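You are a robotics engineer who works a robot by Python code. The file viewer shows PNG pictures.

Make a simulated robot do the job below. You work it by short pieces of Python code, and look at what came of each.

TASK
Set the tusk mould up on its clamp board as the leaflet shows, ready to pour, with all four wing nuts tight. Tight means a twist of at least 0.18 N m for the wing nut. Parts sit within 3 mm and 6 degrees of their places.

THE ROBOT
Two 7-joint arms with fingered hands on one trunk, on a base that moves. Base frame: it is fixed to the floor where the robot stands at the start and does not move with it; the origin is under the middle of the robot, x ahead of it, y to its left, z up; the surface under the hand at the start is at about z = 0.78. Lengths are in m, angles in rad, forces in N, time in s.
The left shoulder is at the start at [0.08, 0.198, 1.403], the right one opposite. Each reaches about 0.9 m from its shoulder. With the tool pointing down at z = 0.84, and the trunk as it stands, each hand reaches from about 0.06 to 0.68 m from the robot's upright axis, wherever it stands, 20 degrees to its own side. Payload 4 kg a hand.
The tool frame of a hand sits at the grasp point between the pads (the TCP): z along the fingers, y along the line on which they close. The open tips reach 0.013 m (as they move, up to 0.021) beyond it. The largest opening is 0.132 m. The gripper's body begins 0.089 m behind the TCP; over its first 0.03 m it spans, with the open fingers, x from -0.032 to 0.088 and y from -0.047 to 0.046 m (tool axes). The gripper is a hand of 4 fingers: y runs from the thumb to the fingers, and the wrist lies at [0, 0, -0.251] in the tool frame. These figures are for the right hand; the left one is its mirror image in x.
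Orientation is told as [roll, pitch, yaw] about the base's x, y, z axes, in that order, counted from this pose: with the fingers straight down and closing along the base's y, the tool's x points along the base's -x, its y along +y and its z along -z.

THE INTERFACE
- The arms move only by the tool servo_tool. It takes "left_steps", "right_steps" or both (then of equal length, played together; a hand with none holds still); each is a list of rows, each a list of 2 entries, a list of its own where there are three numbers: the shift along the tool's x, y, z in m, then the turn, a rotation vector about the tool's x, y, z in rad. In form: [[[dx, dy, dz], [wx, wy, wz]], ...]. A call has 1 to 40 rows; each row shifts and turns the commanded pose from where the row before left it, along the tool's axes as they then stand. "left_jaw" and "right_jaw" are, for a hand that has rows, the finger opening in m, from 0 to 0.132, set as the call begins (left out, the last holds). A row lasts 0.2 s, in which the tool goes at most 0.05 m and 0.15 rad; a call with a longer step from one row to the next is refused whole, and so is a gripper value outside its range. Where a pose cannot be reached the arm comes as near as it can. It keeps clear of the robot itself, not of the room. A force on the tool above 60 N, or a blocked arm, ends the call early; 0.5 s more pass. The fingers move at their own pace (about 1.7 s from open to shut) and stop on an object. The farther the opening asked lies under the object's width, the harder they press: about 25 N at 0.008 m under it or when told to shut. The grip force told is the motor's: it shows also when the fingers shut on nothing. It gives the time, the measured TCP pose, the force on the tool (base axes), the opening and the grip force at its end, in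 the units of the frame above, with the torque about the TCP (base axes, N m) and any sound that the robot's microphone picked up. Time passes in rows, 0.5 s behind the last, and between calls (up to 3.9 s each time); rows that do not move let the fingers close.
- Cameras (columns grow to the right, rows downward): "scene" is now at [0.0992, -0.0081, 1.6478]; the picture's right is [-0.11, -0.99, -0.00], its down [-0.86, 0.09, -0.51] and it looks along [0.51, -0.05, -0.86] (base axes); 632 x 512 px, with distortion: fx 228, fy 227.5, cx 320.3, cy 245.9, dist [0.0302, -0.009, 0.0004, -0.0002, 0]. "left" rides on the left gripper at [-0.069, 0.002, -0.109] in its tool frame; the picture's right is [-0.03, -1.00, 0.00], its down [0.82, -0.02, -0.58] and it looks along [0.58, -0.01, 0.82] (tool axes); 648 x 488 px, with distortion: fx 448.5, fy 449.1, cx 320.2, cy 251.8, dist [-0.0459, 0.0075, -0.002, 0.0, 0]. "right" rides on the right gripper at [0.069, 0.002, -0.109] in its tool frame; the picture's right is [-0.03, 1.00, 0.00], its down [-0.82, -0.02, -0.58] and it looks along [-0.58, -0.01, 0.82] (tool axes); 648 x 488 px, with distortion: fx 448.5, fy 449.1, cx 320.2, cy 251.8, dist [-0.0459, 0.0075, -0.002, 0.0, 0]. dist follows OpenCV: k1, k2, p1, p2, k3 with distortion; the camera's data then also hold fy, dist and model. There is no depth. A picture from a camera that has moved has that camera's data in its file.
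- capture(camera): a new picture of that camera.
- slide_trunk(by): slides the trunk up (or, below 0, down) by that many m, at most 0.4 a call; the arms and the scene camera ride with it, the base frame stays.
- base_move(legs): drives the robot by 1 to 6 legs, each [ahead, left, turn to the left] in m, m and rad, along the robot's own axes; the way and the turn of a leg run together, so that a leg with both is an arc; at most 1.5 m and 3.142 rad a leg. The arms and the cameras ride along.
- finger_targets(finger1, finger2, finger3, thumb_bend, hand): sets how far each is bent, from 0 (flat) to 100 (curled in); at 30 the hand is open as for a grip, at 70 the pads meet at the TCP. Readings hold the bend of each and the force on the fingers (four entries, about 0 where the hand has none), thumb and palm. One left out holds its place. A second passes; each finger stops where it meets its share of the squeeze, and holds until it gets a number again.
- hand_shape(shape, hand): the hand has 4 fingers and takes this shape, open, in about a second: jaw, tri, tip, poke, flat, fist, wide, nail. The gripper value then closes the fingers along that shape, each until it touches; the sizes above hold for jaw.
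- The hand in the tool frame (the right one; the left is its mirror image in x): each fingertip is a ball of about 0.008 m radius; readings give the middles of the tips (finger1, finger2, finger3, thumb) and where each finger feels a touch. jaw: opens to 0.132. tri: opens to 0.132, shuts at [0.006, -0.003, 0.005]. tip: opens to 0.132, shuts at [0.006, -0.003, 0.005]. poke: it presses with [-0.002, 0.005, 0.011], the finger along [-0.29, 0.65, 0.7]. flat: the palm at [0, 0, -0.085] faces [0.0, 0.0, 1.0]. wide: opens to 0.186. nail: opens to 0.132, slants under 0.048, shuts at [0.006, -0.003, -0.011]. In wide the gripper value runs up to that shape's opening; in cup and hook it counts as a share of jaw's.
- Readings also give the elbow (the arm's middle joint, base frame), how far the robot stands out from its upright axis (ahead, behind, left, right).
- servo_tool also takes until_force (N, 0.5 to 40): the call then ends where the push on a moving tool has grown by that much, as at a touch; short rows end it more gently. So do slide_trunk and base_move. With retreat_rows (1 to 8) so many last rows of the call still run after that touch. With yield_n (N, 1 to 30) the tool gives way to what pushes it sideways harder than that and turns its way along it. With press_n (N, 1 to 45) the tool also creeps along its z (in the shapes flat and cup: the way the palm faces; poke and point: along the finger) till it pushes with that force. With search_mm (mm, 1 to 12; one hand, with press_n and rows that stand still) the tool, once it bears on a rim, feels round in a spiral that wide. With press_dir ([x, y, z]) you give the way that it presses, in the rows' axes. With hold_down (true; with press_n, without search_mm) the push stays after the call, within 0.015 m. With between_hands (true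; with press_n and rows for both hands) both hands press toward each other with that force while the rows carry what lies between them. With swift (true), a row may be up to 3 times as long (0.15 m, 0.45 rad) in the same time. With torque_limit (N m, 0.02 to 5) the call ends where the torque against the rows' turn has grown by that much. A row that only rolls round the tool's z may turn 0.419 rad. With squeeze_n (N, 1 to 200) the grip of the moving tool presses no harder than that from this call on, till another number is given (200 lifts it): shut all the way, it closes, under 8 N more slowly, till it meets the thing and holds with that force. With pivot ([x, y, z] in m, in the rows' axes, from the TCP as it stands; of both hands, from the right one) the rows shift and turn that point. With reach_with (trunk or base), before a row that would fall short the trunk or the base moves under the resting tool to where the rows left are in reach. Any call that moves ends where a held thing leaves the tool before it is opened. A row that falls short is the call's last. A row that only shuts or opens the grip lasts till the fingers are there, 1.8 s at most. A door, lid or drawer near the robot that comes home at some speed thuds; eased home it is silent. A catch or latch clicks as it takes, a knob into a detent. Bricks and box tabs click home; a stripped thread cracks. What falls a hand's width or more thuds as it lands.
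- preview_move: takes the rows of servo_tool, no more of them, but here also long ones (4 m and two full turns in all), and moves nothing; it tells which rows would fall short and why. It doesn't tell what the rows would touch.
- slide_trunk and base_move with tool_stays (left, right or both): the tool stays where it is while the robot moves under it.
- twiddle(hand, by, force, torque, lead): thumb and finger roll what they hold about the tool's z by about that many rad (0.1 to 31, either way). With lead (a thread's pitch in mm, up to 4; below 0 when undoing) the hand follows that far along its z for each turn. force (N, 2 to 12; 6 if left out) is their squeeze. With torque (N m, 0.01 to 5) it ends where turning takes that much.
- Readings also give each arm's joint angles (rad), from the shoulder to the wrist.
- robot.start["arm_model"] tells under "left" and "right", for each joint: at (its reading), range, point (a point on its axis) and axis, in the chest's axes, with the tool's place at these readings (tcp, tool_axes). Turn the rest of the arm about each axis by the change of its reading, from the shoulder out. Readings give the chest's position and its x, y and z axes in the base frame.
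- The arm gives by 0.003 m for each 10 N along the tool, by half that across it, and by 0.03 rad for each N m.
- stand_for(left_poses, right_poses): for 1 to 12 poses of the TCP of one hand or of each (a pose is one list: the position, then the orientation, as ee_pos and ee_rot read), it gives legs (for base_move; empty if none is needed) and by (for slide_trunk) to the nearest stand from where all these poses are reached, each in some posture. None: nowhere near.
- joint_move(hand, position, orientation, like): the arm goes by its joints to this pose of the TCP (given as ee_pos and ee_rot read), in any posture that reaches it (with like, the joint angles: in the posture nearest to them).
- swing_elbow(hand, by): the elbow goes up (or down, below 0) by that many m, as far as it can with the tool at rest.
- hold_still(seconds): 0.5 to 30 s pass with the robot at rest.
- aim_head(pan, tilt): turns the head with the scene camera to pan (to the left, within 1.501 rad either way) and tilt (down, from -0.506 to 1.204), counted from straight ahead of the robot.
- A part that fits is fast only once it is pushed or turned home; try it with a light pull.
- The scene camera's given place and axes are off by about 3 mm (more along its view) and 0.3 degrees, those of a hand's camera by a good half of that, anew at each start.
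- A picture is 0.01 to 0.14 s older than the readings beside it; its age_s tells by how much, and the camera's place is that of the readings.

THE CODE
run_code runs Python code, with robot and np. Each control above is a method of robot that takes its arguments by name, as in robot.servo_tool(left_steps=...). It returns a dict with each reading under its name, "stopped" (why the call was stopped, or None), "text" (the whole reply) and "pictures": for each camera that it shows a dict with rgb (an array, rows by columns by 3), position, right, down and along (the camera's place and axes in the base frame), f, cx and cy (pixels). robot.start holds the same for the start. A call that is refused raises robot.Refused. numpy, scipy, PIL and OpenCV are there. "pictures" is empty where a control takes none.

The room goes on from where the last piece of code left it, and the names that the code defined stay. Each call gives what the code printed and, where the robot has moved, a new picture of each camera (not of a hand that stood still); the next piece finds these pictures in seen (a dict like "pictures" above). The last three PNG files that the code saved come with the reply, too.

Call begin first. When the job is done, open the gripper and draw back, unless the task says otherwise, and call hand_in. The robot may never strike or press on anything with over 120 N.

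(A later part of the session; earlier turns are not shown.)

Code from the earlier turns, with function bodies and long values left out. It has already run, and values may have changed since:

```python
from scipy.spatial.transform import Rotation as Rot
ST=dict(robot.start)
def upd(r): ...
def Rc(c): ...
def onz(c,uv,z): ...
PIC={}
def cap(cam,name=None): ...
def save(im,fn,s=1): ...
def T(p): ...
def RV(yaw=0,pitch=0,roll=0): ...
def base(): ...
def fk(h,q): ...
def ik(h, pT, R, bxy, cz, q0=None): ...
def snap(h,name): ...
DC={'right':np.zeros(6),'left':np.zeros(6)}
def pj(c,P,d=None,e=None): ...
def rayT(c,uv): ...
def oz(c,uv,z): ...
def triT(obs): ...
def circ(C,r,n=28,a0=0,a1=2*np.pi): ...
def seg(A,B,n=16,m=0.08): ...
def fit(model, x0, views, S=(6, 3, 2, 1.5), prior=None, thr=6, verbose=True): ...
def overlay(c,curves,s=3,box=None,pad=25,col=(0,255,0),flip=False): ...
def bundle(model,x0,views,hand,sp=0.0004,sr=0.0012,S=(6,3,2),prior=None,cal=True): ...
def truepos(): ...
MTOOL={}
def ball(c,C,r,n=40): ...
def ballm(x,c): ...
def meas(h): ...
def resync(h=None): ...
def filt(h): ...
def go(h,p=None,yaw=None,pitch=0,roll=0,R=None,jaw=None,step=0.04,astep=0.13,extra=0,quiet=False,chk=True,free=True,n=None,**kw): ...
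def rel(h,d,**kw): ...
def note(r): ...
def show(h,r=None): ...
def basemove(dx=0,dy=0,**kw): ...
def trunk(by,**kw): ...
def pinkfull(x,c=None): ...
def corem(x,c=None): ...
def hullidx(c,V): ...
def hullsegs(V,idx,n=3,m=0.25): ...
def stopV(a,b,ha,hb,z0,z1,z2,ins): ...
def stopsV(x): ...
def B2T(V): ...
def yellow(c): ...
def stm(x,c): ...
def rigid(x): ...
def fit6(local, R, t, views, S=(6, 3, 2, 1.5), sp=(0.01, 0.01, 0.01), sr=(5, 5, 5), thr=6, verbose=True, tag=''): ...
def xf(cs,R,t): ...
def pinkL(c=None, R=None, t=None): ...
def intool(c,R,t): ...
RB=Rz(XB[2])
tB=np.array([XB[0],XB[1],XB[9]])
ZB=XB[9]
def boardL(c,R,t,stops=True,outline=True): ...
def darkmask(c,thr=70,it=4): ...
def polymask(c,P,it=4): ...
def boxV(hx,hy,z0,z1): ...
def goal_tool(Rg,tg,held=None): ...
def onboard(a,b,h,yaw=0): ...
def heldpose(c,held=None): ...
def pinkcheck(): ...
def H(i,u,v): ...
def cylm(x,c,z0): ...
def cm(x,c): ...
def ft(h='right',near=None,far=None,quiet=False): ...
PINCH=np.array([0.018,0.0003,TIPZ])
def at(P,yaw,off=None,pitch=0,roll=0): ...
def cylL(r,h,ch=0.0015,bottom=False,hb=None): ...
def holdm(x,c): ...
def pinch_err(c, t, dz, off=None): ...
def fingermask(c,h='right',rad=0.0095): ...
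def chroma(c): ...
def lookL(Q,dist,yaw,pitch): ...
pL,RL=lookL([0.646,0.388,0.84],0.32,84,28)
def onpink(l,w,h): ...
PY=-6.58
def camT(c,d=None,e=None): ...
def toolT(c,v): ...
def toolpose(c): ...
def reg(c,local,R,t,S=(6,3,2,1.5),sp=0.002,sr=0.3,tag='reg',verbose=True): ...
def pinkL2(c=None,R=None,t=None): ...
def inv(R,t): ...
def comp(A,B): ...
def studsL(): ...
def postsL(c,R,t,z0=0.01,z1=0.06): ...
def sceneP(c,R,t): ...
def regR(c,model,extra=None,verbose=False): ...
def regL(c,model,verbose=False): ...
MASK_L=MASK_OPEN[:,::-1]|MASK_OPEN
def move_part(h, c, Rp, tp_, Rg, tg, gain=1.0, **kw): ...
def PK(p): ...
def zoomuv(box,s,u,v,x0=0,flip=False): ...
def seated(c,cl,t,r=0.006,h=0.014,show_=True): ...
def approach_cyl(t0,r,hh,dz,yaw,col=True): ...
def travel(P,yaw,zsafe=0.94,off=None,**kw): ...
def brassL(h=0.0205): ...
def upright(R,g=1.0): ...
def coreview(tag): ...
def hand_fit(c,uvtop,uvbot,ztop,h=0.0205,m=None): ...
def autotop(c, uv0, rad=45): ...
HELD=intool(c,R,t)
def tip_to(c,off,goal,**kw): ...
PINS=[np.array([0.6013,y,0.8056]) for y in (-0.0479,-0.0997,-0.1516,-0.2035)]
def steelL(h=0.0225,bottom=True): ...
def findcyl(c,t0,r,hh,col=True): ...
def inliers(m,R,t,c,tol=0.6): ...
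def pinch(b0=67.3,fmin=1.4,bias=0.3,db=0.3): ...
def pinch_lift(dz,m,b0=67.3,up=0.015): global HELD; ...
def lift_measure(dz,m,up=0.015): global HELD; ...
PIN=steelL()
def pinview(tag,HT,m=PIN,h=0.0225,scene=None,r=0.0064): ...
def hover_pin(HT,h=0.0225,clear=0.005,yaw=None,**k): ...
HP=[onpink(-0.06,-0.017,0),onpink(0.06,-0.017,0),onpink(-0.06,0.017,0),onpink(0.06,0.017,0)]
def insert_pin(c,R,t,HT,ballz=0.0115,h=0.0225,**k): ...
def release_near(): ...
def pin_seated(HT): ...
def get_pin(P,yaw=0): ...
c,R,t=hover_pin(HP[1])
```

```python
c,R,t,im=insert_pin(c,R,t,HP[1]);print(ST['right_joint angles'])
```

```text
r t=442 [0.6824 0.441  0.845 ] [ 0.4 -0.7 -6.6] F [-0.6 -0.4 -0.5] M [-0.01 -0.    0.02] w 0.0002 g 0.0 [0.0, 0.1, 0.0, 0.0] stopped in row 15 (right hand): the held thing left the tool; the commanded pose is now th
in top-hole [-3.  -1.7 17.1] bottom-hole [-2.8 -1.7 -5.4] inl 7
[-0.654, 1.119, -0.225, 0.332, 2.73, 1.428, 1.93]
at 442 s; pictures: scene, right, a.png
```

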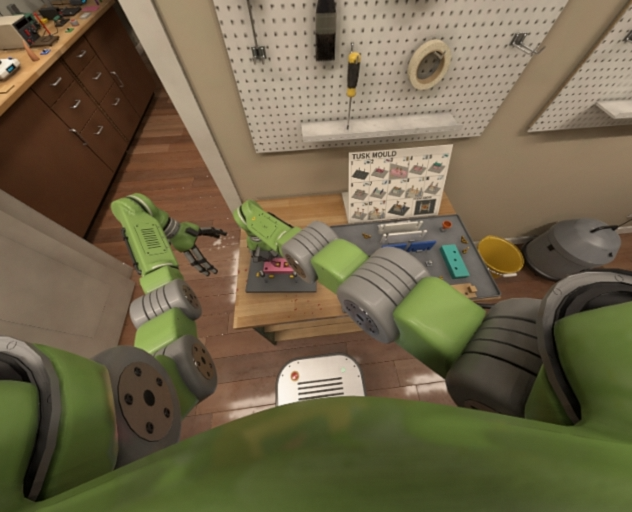

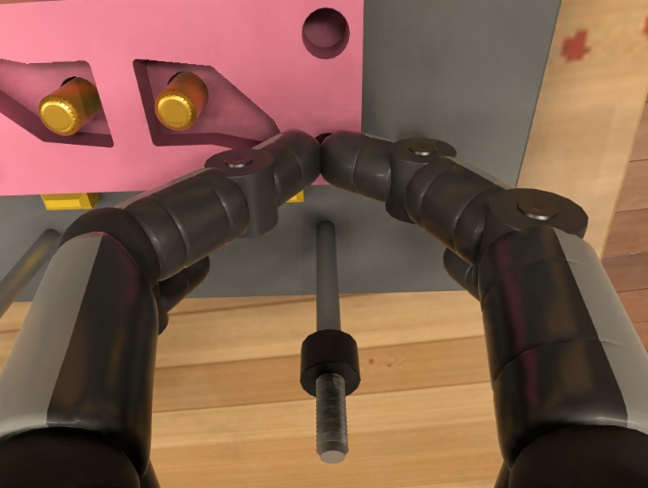

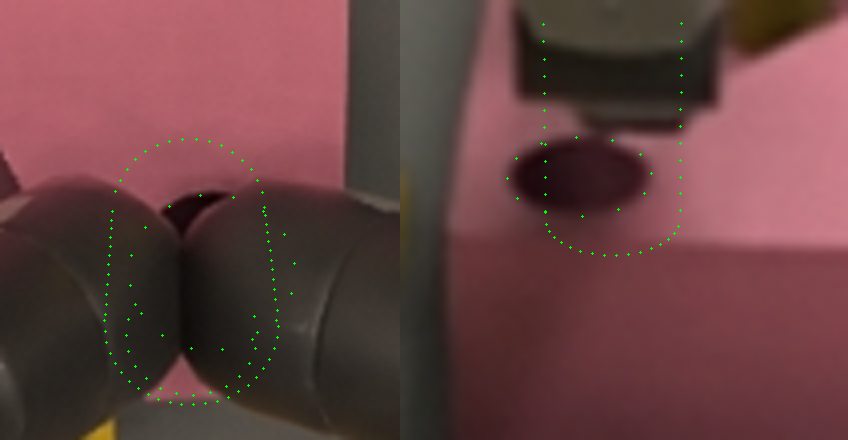

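```python
print(ST['text'][-400:])
cl=snap('left','L2');save(cl['rgb'][::-1,::-1][130:488,110:540],'a.png',3)
sc=cap('scene');save(sc['rgb'][200:360,200:400],'b.png',5)
```

```text
]
trunk travel left (down, up): [-0.795, 0.045]
robot x, y, heading: [0.198, 0.2443, -0.243]
stands out: [0.613, 0.275, 0.496, 0.29]
chest position: [0.2037, 0.2458, 1.3854]
chest axes: [[0.9711, -0.2386, -0.003], [0.2386, 0.9711, -0.0018], [0.0033, 0.0011, 1.0]]
head pan, tilt: [-0.108, 1.035]
stopped in row 15 (right hand): the held thing left the tool; the commanded pose is now the measured one
at 444 s; pictures: a.png, b.png
```

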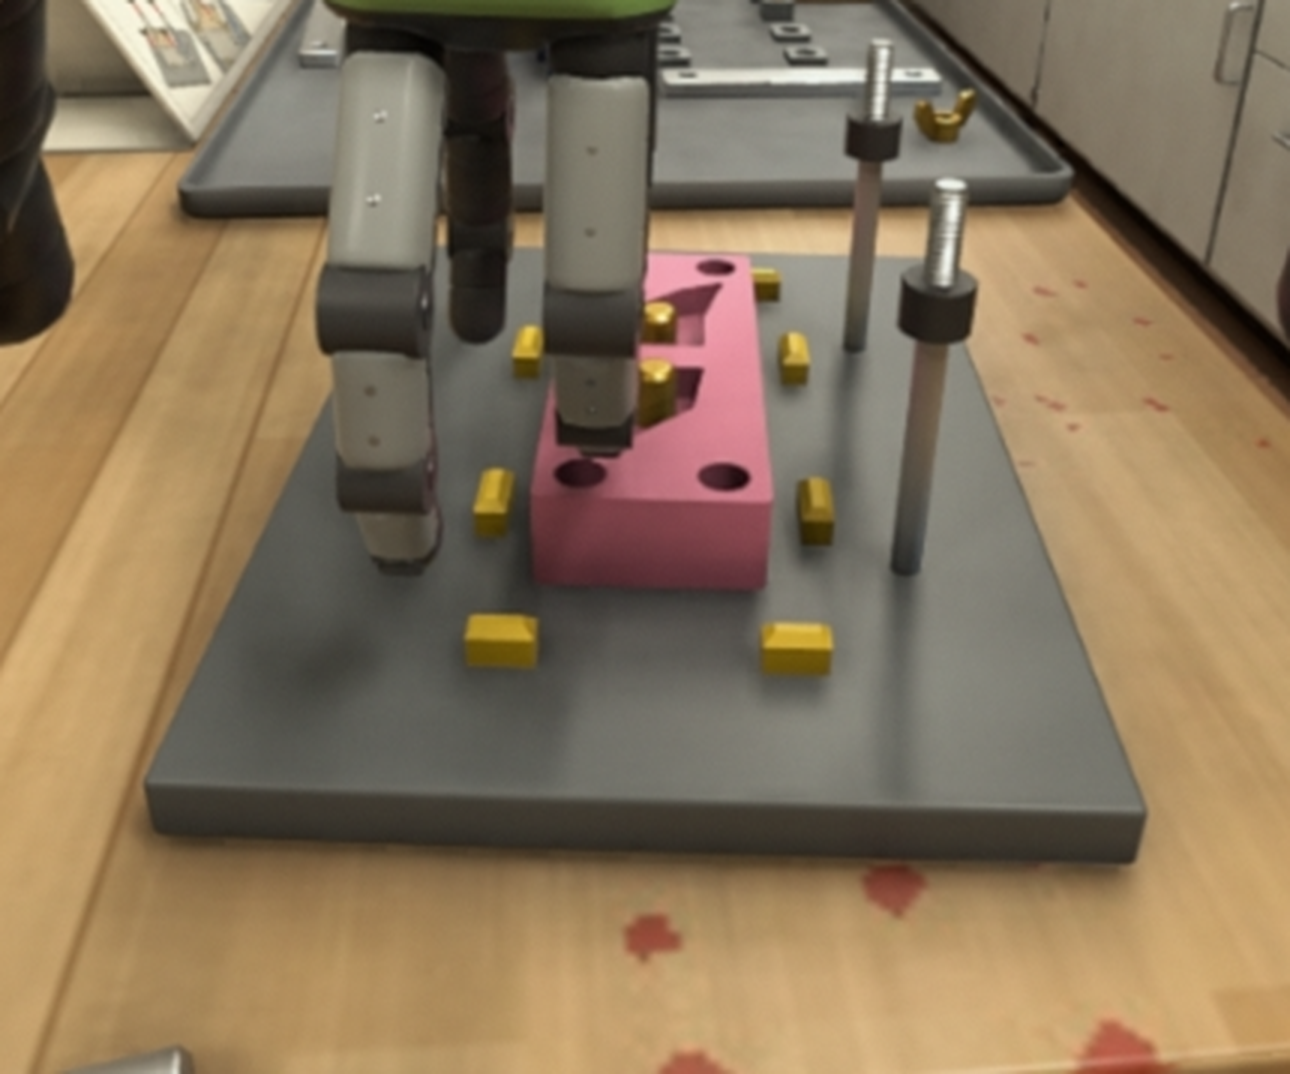

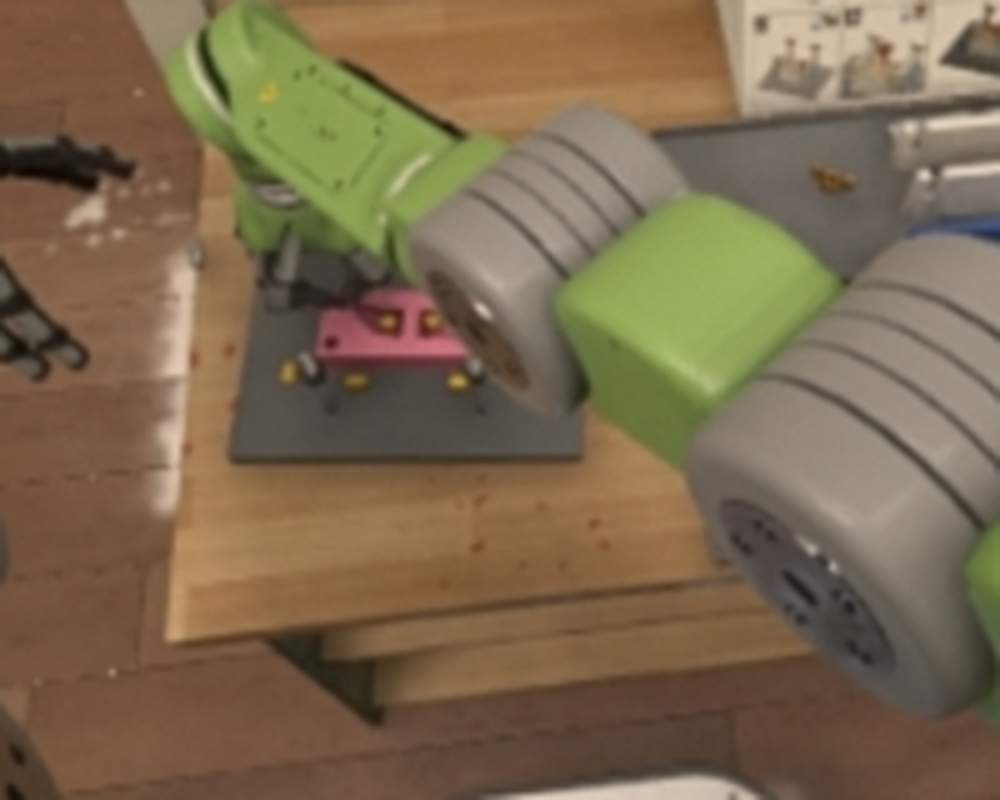

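```python
cl2=snap('left','L3');print(ST['time'])
sc2=cap('scene')
save(np.hstack([cl['rgb'][::-1,::-1][440:488,90:250],cl2['rgb'][::-1,::-1][440:488,90:250]]),'a.png',4)
save(np.hstack([sc['rgb'][230:275,220:265],sc2['rgb'][230:275,220:265]]),'b.png',10)
print(T(onz(sc,(239.3,251),0.786)),T(onz(sc,(238,271),0.78)),T(onz(sc,(240,235),0.78)))
```

```text
441.8
[0.747  0.5656 0.786 ] [0.6569 0.5664 0.78  ] [0.8331 0.5701 0.78  ]
at 444 s; pictures: a.png, b.png
```

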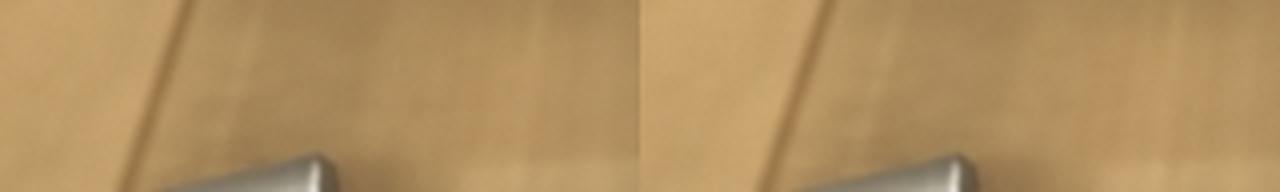

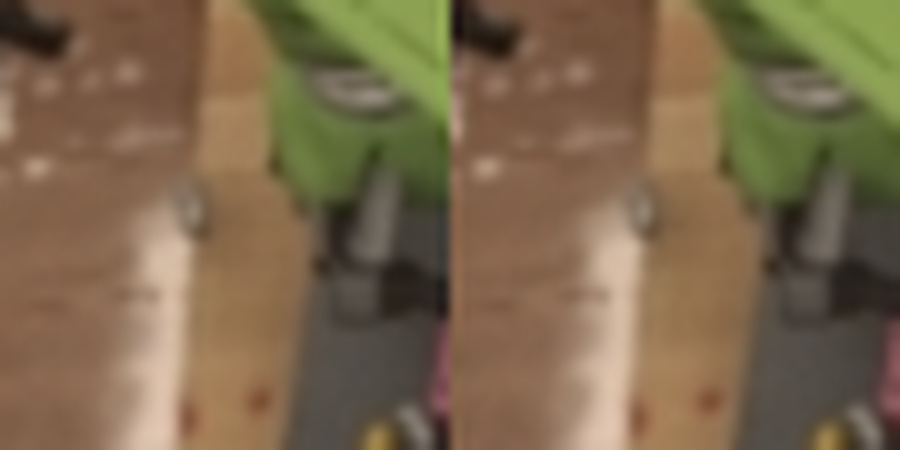

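```python
rel('right',[0,0,0.03],step=0.008,quiet=True);rel('right',[-0.005,0,0.08],quiet=True);go('right',[0.62,0.2,0.96],0,quiet=True)
resync('left')
go('left',[0.72,0.61,0.93],90,0,quiet=True,extra=2);c1=snap('left','d1')
go('left',[0.745,0.585,0.87],90,0,extra=2);c2=snap('left','d2');print(ST['left_joint angles'])
u,v=pj(c2,[0.747,0.566,0.786])[0].astype(int);save(c2['rgb'][max(0,v-60):v+60,u-80:u+80],'a.png',5);print(u,v)
```

```text
l t=451 [0.7443 0.586  0.869 ] [ 0.  -0.1 89.7] F [-0.2 -0.6  1.2] M [-0.01 -0.01  0.  ] w 0.132 g 0.1 [0.0, 0.1, 0.1, 0.0] 
[0.197, 0.539, 0.239, 0.813, 2.512, 1.937, -0.827]
321 166
at 451 s; pictures: scene, right, left, a.png
```

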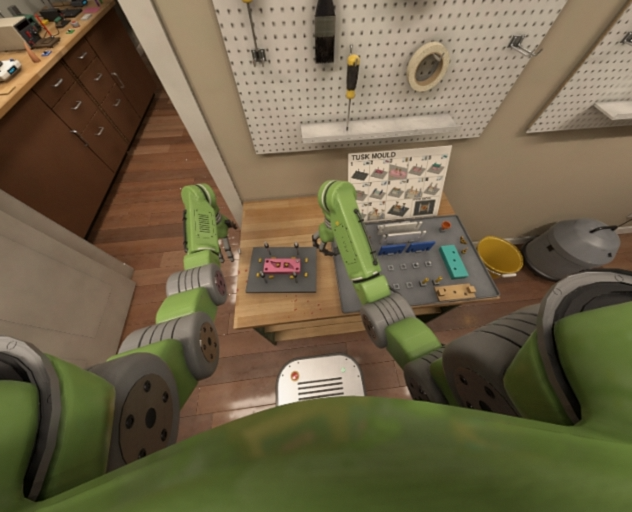

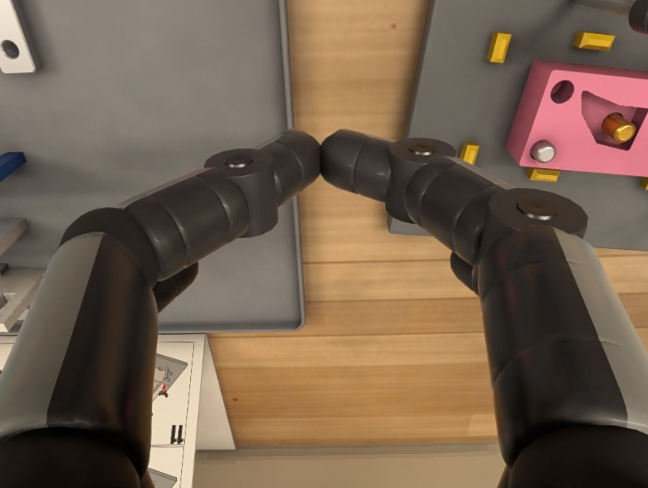

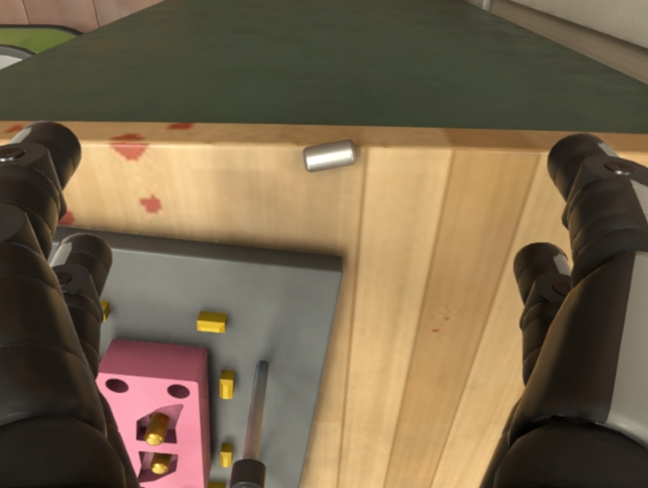

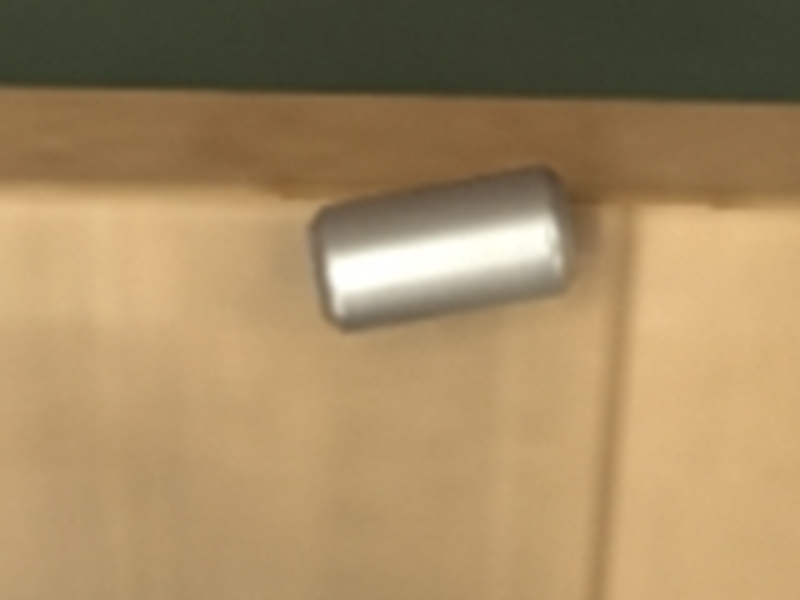

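```python
for cc in (c1,c2):
    cc['mask']=MASK_L;reg(cc,sceneP,RB,tB,S=(8,4,2,1.5),sp=0.003,sr=0.4);cc['mask']=None
bx=[321-80,166-60,321+80,166+60]
ZT=0.7795
for z in (0.785,0.787):
    e1=oz(c2,zoomuv(bx,5,318,270),z);e2=oz(c2,zoomuv(bx,5,570,228),z);print(e1,e2,np.linalg.norm(e1-e2),np.degrees(np.arctan2(*(e2-e1)[1::-1])),pj(c1,(e1+e2)/2))
print('edge',oz(c2,zoomuv(bx,5,150,192),0.78),oz(c2,zoomuv(bx,5,700,205),0.78))
u,v=pj(c1,(e1+e2)/2)[0].astype(int);save(overlay(c1,[seg(e1,e2,6,0)],5,box=[u-40,v-30,u+40,v+30]),'a.png')
q=np.array(ST['left_joint angles']);b=base()[0]
for p,yaw,pit in [([0.76,0.566,0.80],10,0),([0.70,0.5,0.95],10,0),([0.62,0.3,0.97],0,-20),([0.58,0.2,0.95],-15,-40),([0.56,0.12,0.92],-30,-60),([0.55,0.1,0.88],-40,-78),([0.55,0.1,0.81],-40,-78)]:
    q,e,mg=ik('left',p,RV(yaw,pit),b,1.35,q);print(p,yaw,pit,q.round(2),round(e,4),round(mg,2),(fk('left',q)[2][3]+[b[0],b[1],1.35]).round(2))
```

```text
reg t [0.6451 0.3881 0.7932] rpy [-0.05  0.24 -6.1 ] n 257 inl 222 med 0.20
reg t [0.6455 0.3872 0.7893] rpy [ 2.07  0.38 -6.31] n 106 inl 97 med 0.19
[0.7396 0.5695 0.785 ] [0.7624 0.5741 0.785 ] 0.023280145832147648 11.450782951042598 [[368.0941 149.2111]]
[0.7396 0.5705 0.787 ] [0.7622 0.575  0.787 ] 0.02303349013009402 11.450782951042747 [[368.4035 149.0233]]
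edge [0.724  0.5746 0.78  ] [0.7747 0.5744 0.78  ]
[0.76, 0.566, 0.8] 10 0 [ 0.15  0.75  0.01  0.67  2.62  1.72 -2.07] 0.0 0.25 [0.47 0.52 1.13]
[0.7, 0.5, 0.95] 10 0 [ 0.04  0.07  1.18  0.56  2.31  2.28 -2.26] 0.0 0.48 [0.4  0.49 1.16]
[0.62, 0.3, 0.97] 0 -20 [-0.52 -0.37  1.14  1.28  2.21  2.16 -1.86] 0.0 0.52 [0.28 0.44 1.1 ]
[0.58, 0.2, 0.95] -15 -40 [-0.85 -0.18  0.35  1.9   2.22  1.78 -1.61] 0.0 0.64 [0.24 0.46 1.03]
[0.56, 0.12, 0.92] -30 -60 [-1.01 -0.32  0.37  1.7   2.31  0.99 -1.17] 0.0 0.56 [0.21 0.49 1.02]
[0.55, 0.1, 0.88] -40 -78 [-0.99 -0.36  0.36  1.38  1.59  0.33 -0.12] 0.0 0.79 [0.2  0.5  1.02]
[0.55, 0.1, 0.81] -40 -78 [-0.99 -0.21  0.23  1.14  0.87  0.4   0.59] 0.0 0.68 [0.22 0.48 1.02]
at 451 s; pictures: a.png
```

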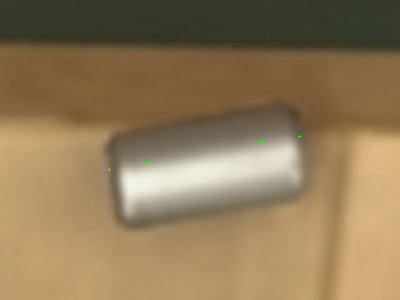

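```python
LV=[c1,PIC['L2']]
rel('left',[0,0,0.09],quiet=True)
for x,y,z,yaw in [(0.66,0.44,0.97,90),(0.63,0.43,0.97,135),(0.61,0.40,0.97,180),(0.67,0.42,0.96,45),(0.70,0.40,0.97,5)]:
    go('left',[x,y,z],yaw,0,quiet=True,extra=2);LV.append(snap('left','lv%d'%len(LV)))
for cc in LV+[c2]: cc.pop('_fix',None);cc['mask']=MASK_L
def scm(x,c): return xf(sceneP(c,RB,tB),RB,tB+x[:3])
x,d,e=bundle(scm,[0,0,0],LV,'left',S=(8,4,2,1.5),prior=[3e-4]*3);print((e*1000).round(1))
DC['left']=d.copy()
MTOOL['left']=Rot.from_matrix([Rc(c)@c['tcp'][1] for c in LV]).mean().as_matrix()
for z in (0.785,0.787):
    e1=oz(c2,zoomuv(bx,5,318,270),z);e2=oz(c2,zoomuv(bx,5,570,228),z);print(e1,e2,np.linalg.norm(e1-e2),np.degrees(np.arctan2(*(e2-e1)[1::-1])))
print('edge',oz(c2,zoomuv(bx,5,150,192),0.78),oz(c2,zoomuv(bx,5,700,205),0.78))
# table height: board's lower edge
cc=PIC['L2'];o,dd=rayT(cc,(647-(110+640/3),487-(130+846/3)));o_=RB.T@(o-tB);d_=RB.T@dd[0];print('table z',(o_+d_*(0.135-o_[1])/d_[1])[2]+ZB)
```

```text
med 0.213 x [0.0003 0.0002 0.0002] 
sd [0.0002 0.0002 0.0003] 
d [ 2.2794  0.0358 -0.4346  2.2094  2.1486 -5.4024] sd [0.1995 0.2542 0.2798 0.5136 0.5217 0.4949]
[[-0.  -0.4  1.  -1.1  0.5 -0.5]
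 [ 0.5  0.6 -0.1  0.4  1.8 -0.7]
 [-0.4 -0.7 -1.  -0.8 -1.7 -1.2]
 [ 0.4  0.   0.3 -1.3 -0.5  0.5]
 [-0.8 -0.1  0.4  0.  -2.9 -0.2]
 [ 0.3  0.5  0.   1.  -2.1  1.2]
 [-0.5 -0.2 -0.9 -0.  -3.9  0.5]]
[0.7408 0.5683 0.785 ] [0.7638 0.5728 0.785 ] 0.023485591619135635 11.049110679685182
[0.7409 0.5692 0.787 ] [0.7637 0.5736 0.787 ] 0.023242819256640117 11.049110679685148
edge [0.7251 0.5736 0.78  ] [0.7763 0.5732 0.78  ]
table z 0.783637766870154
at 464 s; pictures: scene, left
```

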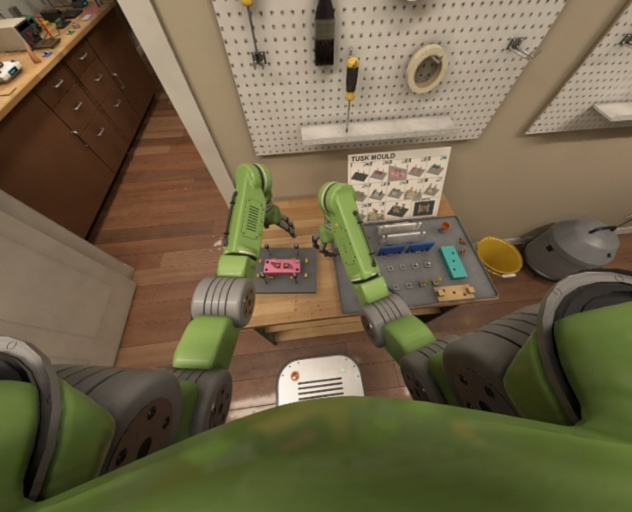

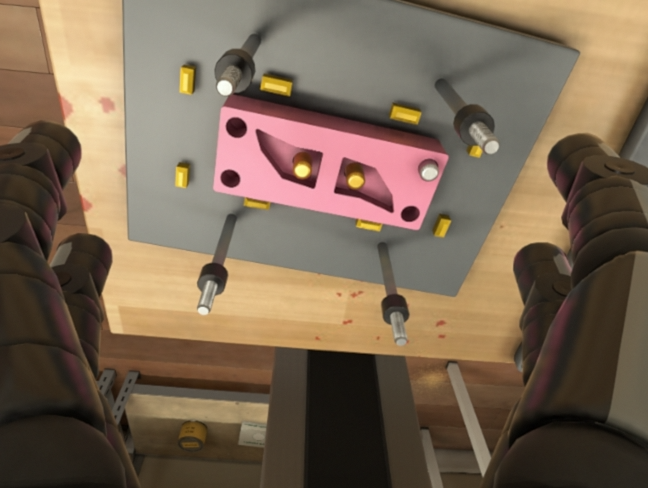

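```python
go('left',[0.77,0.575,0.96],11,quiet=True)
r=upd(robot.hand_shape(shape='nail',hand='left'));note(r)
go('left',jaw=0.026,extra=6,squeeze_n=5,quiet=True);print(ST['left_fingertips'])
NL=np.array([0.018,0,-0.011+0.002])
PD=np.array([0.7523,0.571,0.786])
go('left',**at(PD+[0,0,0.04],11,off=NL),step=0.02,extra=2);d3=snap('left','d3')
def lyingm(x,c):
    C=np.array(x[:3]);a=np.array([np.cos(np.radians(x[3])),np.sin(np.radians(x[3])),0]);o=camT(c)[0]
    v=o-C;v-=a*(v@a);D=np.linalg.norm(v);v/=D;n=np.cross(a,v);k=0.006/D;cs=[]
    for s in (1,-1):
        off=0.006*(k*v+s*np.sqrt(1-k*k)*n);cs.append(seg(C+off-a*0.0105,C+off+a*0.0105,12))
        ang=np.linspace(-0.9,0.9,9)[:,None];sv=1 if (o-C-a*s*0.012)@a*s<0.0 else -1
        cs.append((C+s*a*0.012+0.0045*(np.cos(ang)*v*sv+np.sin(ang)*n),-np.sin(ang)*v*sv+np.cos(ang)*n))
    return cs
xl=fit(lyingm,np.r_[PD,11],[c1,c2],S=(6,3,2),prior=[0.003,0.003,0.002,5],thr=3)
u,v=pj(d3,xl[:3])[0].astype(int);save(overlay(d3,lyingm(xl,d3),5,box=[u-80,v-60,u+80,v+80]),'a.png')
```

```text
[[-0.0175, 0.0217, -0.0115], [0.0176, 0.0206, -0.0107], [0.0178, -0.0215, -0.0112], [-0.0177, -0.0211, -0.01]]
l t=473 [0.7702 0.5737 0.8178] [-0.1 -0.  10.9] F [ 0.1 -0.1 -0.3] M [ 0.    0.   -0.04] w 0.0265 g 0.0 [0.0, 0.1, 0.1, 0.1] 
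fit [ 0.7521  0.5662  0.775  11.7128] n 84 of 84 med 0.49
at 473 s; pictures: scene, left, a.png
```

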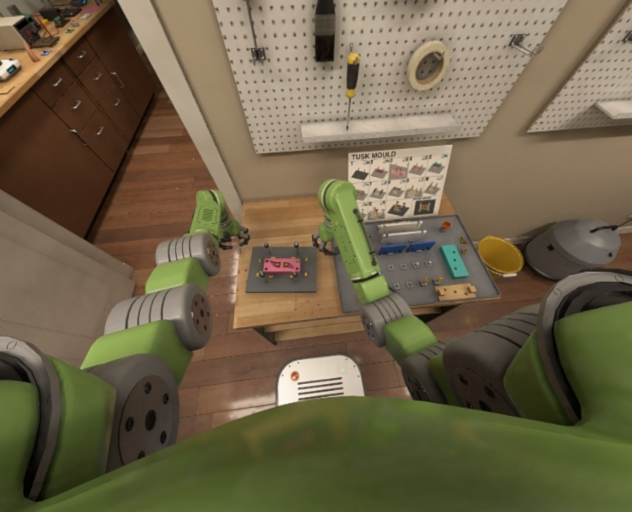

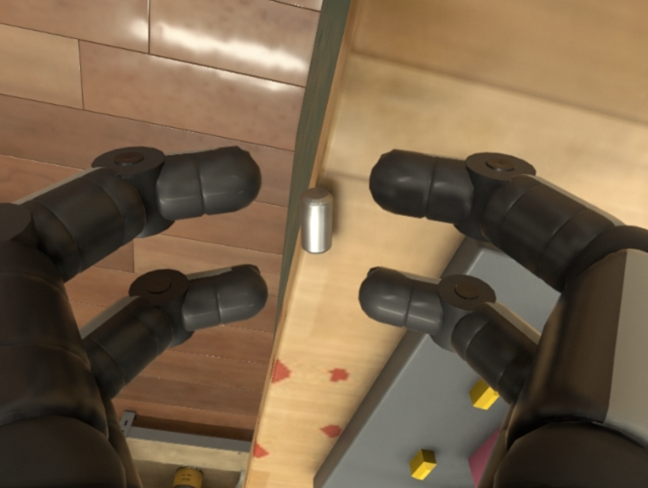

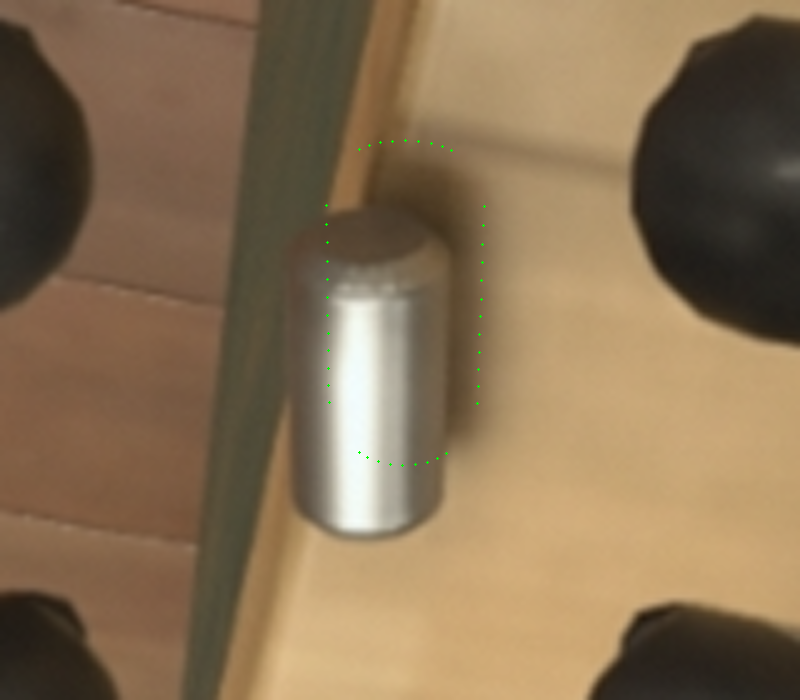

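```python
P,e=triT([(c2,zoomuv(bx,5,444,249)),(d3,zoomuv([u-80,v-60,u+80,v+80],5,368,372))]);print(P,e)
xl=fit(lyingm,np.r_[P,11],[c2,d3],S=(3,2),prior=[0.003,0.003,0.002,5],thr=3)
PD=xl[:3].copy();print(toolpose(d3)[0].T@(PD-toolpose(d3)[1]))
go('left',**at(PD+[0,-0.001,0.014],11.3,off=NL),step=0.005,extra=2,until_force=3);d4=snap('left','d4')
x4=fit(lyingm,xl,[d4],S=(5,3,2),prior=[0.003,0.003,0.0001,2],thr=3);print(toolpose(d4)[0].T@(x4[:3]-toolpose(d4)[1]))
u,v=pj(d4,x4[:3])[0].astype(int);save(overlay(d4,lyingm(x4,d4)+[ball(d4,toolT(d4,NL+[0,s*0.021,0]),0.008,24) for s in (1,-1)],4,box=[u-110,v-60,u+110,v+80]),'a.png')
```

```text
[0.752  0.5697 0.785 ] [[-0.8, 1.8], [-1.7, -1.6]]
fit [ 0.7509  0.5691  0.7828 11.9486] n 70 of 84 med 0.38
[ 0.019  -0.0004  0.0364]
l t=474 [0.7669 0.5738 0.8033] [-0.1  0.1 11.3] F [-0.3  0.3 -0.1] M [-0.01 -0.02  0.02] w 0.0265 g 0.0 [0.0, 0.0, 0.0, 0.0] 
   NOTE: left hand out of reach, approached as far as the arm can: row 4 (row 4: the arm is stretched; short by 0.007 m and 0.0 rad)
Traceback (most recent call last):
  File "code85", line 5, in <module>
    go('left',**at(PD+[0,-0.001,0.014],11.3,off=NL),step=0.005,extra=2,until_force=3);d4=snap('left','d4')
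    ~~^^^^^^^^^^^^^^^^^^^^^^^^^^^^^^^^^^^^^^^^^^^^^^^^^^^^^^^^^^^^^^^^^^^^^^^^^^^^^^^
  File "code29", line 30, in go
    if bad and chk: raise Short(r['stopped'] or 'reach')
                    ^^^^^^^^^^^^^^^^^^^^^^^^^^^^^^^^^^^^
Short: reach
at 474 s; pictures: scene, left
```

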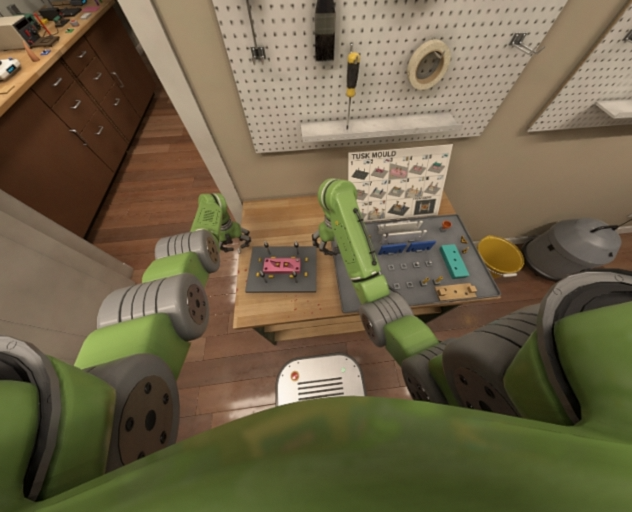

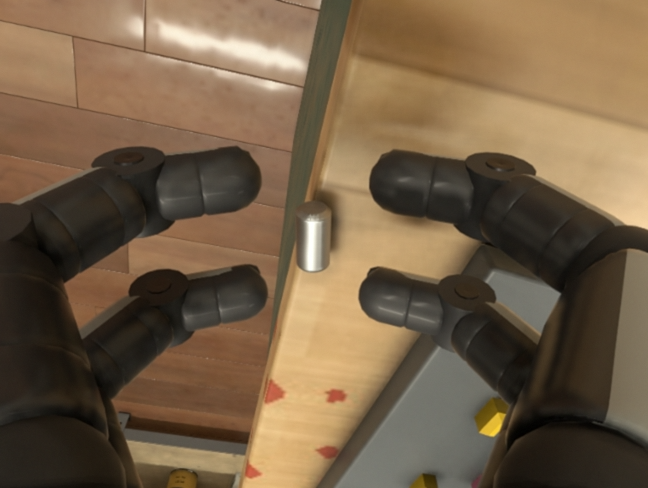

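```python
rel('left',[0,0,0.03],quiet=True,step=0.01)
trunk(-0.09,tool_stays='left');show('left');show('right');print(ST['left_joint angles'])
PD=np.array([0.7515,0.5695,0.784])
go('left',**at(PD+[0,-0.001,0.018],11.5,off=NL),step=0.005,extra=2,until_force=3);d4=snap('left','d4');print(ST['left_joint angles'])
x4=fit(lyingm,np.r_[PD,11.7],[d4],S=(6,3,2),prior=[0.003,0.003,0.0001,2],thr=3);print(toolpose(d4)[0].T@(x4[:3]-toolpose(d4)[1]))
u,v=pj(d4,x4[:3])[0].astype(int);save(overlay(d4,lyingm(x4,d4)+[ball(d4,toolT(d4,NL+[0,s*0.021,0]),0.008,24) for s in (1,-1)],4,box=[u-110,v-60,u+110,v+90]),'a.png')
```

```text
chest z 1.3017 
l t=477 [0.7661 0.5727 0.8341] [-0.1  0.1 11.4] F [-0.3 -0.1 -0.2] M [0.   0.03 0.02] w 0.0265 g 0.0 [0.0, 0.1, 0.0, 0.0] 
r t=477 [0.6201 0.1963 0.8717] [-0.1  0.2 -0.3] F [-0.5 -0.1  0.3] M [-0.    0.01 -0.02] w 0.0002 g 0.0 [0.0, 0.1, 0.0, 0.1] 
[0.169, 0.588, 0.304, 0.806, 2.429, 2.096, -2.251]
l t=480 [0.7687 0.5712 0.7931] [ 0.   0.1 11.4] F [0.5 0.3 0.6] M [0.02 0.01 0.03] w 0.0265 g 0.0 [0.0, 0.0, 0.0, 0.0] 
[0.168, 0.656, 0.182, 0.731, 2.531, 1.906, -2.149]
fit [ 0.75    0.5694  0.784  11.1783] n 42 of 42 med 0.37
[0.0178 0.0013 0.0096]
at 480 s; pictures: scene, right, left, a.png
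```

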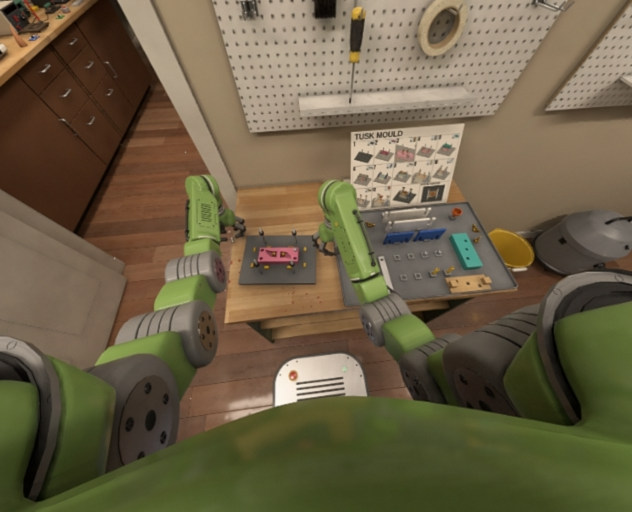

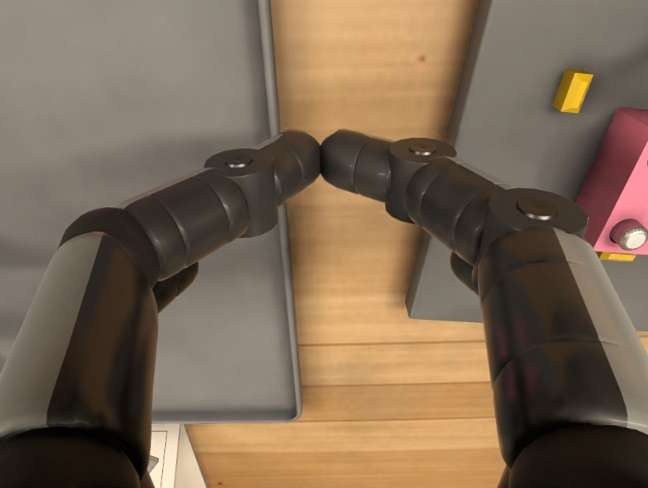

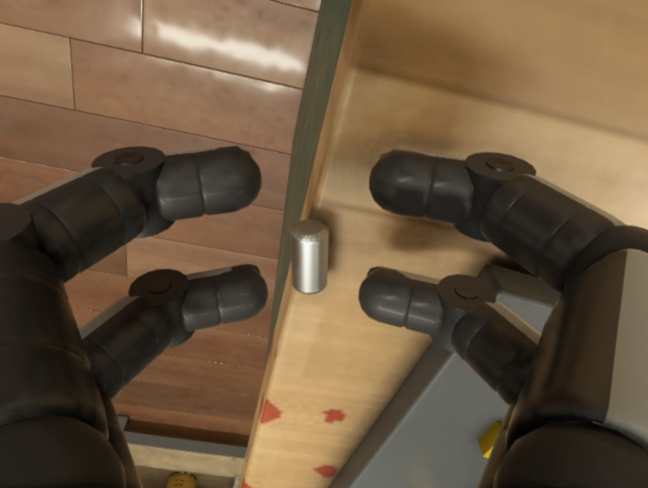

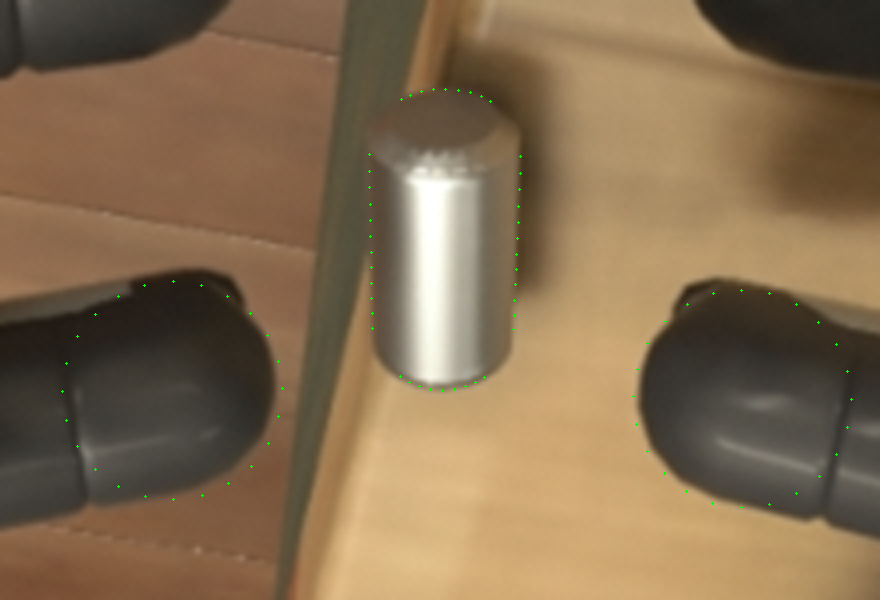

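```python
r=rel('left',[0,0,-0.02],step=0.001,until_force=3,chk=False,free=False);print(r.get('left_touch'))
d5=snap('left','d5');x5=fit(lyingm,x4,[d5],S=(6,3,2),prior=[0.003,0.003,0.0001,2],thr=3);e=toolpose(d5)[0].T@(x5[:3]-toolpose(d5)[1]);print(e)
u,v=pj(d5,x5[:3])[0].astype(int);save(overlay(d5,lyingm(x5,d5),4,box=[u-110,v-60,u+110,v+60]),'a.png')
```

```text
l t=484 [0.7707 0.5733 0.7772] [-0.1  0.  11.4] F [-1.   1.1  0.8] M [-0.02 -0.   -0.03] w 0.0266 g 0.0 [0.0, 0.1, 0.3, 0.7] stopped in row 19 (left hand): the force on the tool changed by as much as was asked; the 
[None, None, None, [-0.0181, -0.021, -0.0034]]
fit [ 0.7498  0.5696  0.784  12.2835] n 42 of 42 med 0.32
[ 0.0204  0.0016 -0.0052]
at 484 s; pictures: scene, left, a.png
```

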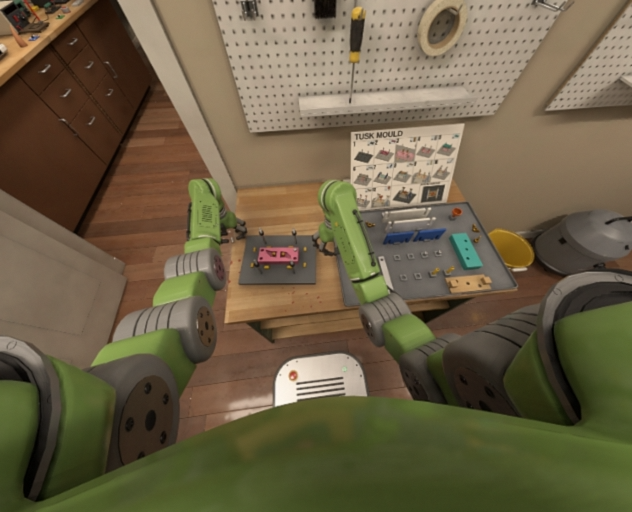

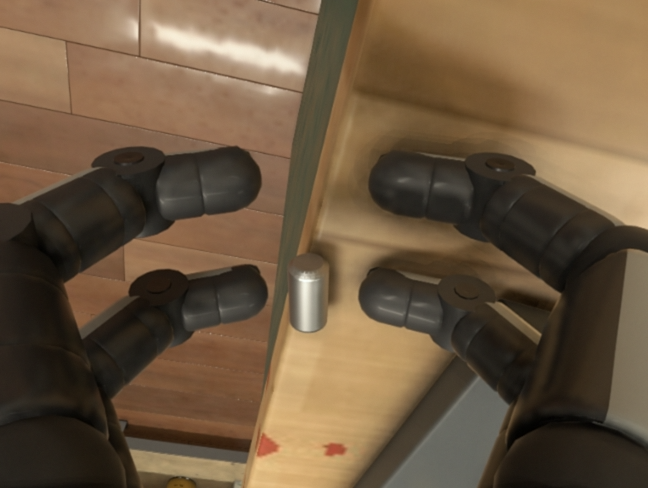

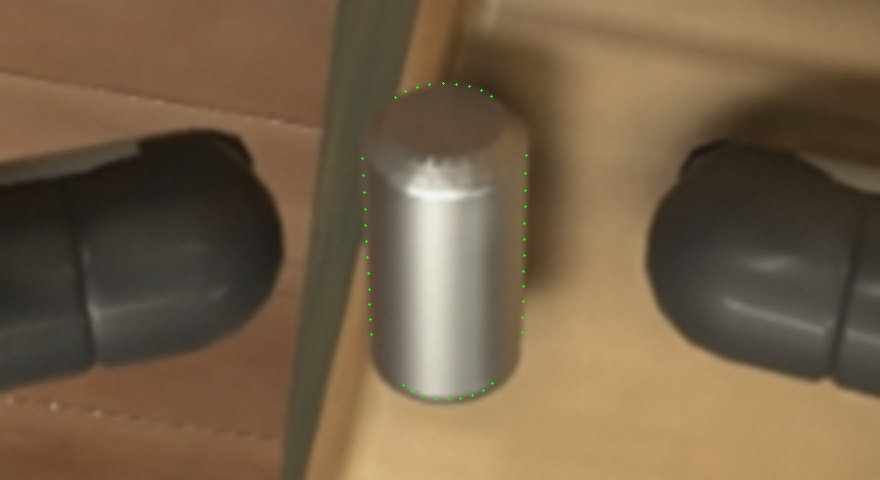

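```python
rel('left',[0,0,0.0005],quiet=True,free=False)
r=go('left',jaw=0.0,extra=9,squeeze_n=6,free=False,chk=False);print(r['left_fingertips'],r.get('left_touch'))
d6=snap('left','d6');save(d6['rgb'][220:380,220:420],'a.png',4)
```

```text
l t=487 [0.7705 0.5721 0.7764] [ 0.   0.1 11.4] F [-0.3  0.8 -0.6] M [ 0.   -0.01 -0.02] w 0.0024 g 6.0 [0.0, 4.1, 4.2, 0.0] 
[[-0.0175, 0.0035, -0.0108], [0.0181, 0.0121, -0.0116], [0.0182, -0.012, -0.0122], [-0.0187, -0.0076, -0.0121]] [None, [0.0179, 0.0062, -0.0096], [0.0178, -0.0056, -0.0103], None]
at 487 s; pictures: scene, left, a.png
```

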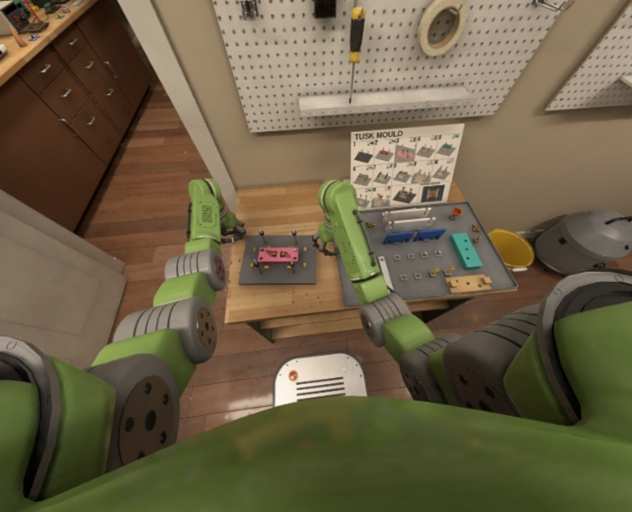

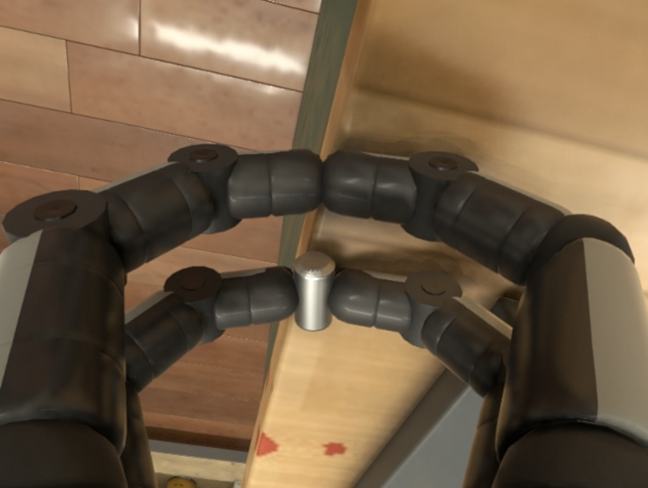

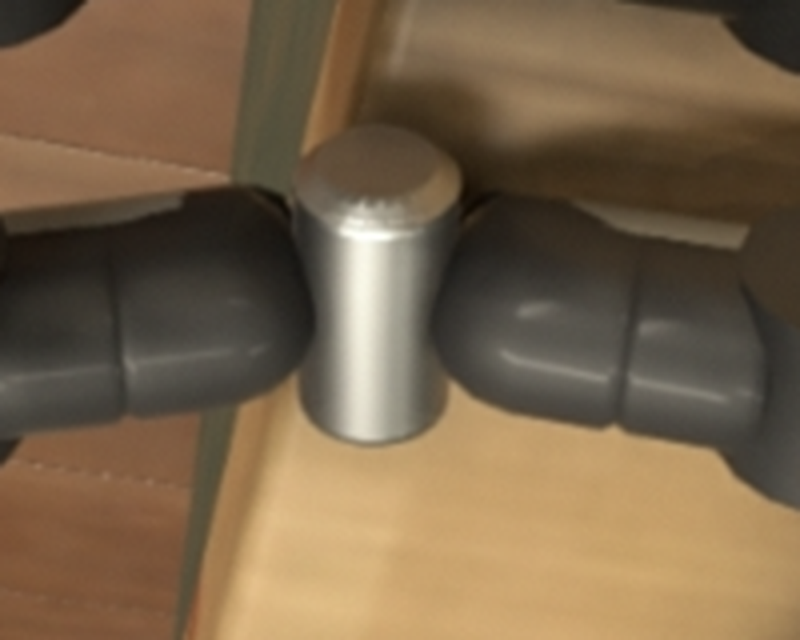

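```python
rel('left',[0.003,-0.004,0.002],step=0.002,quiet=True,free=False)
rel('left',[0.018,-0.014,0.002],step=0.004,until_force=4)
r=upd(robot.hold_still(seconds=4));show('left');print(r['left_fingertips'],r.get('left_touch'))
d7=snap('left','d7');save(np.hstack([d6['rgb'][240:350,260:370],d7['rgb'][240:350,260:370]]),'a.png',4)
q=np.array(ST['left_joint angles'])
```

```text
l t=490 [0.7906 0.555  0.7814] [-0.2  0.1 11.4] F [0.5 0.5 0. ] M [-0.01 -0.   -0.03] w 0.0024 g 6.5 [0.0, 4.1, 4.0, 0.0] 
l t=494 [0.7907 0.5548 0.7812] [-0.2  0.1 11.4] F [-1.1  0.3  0.1] M [-0.04 -0.02  0.01] w 0.0024 g 6.3 [0.0, 4.0, 4.1, 0.0] 
[[-0.0175, 0.0035, -0.0108], [0.0181, 0.0121, -0.0116], [0.0182, -0.012, -0.0122], [-0.0187, -0.0076, -0.0121]] [None, [0.0185, 0.0065, -0.0091], [0.018, -0.0055, -0.011], None]
at 494 s; pictures: scene, left, a.png
```

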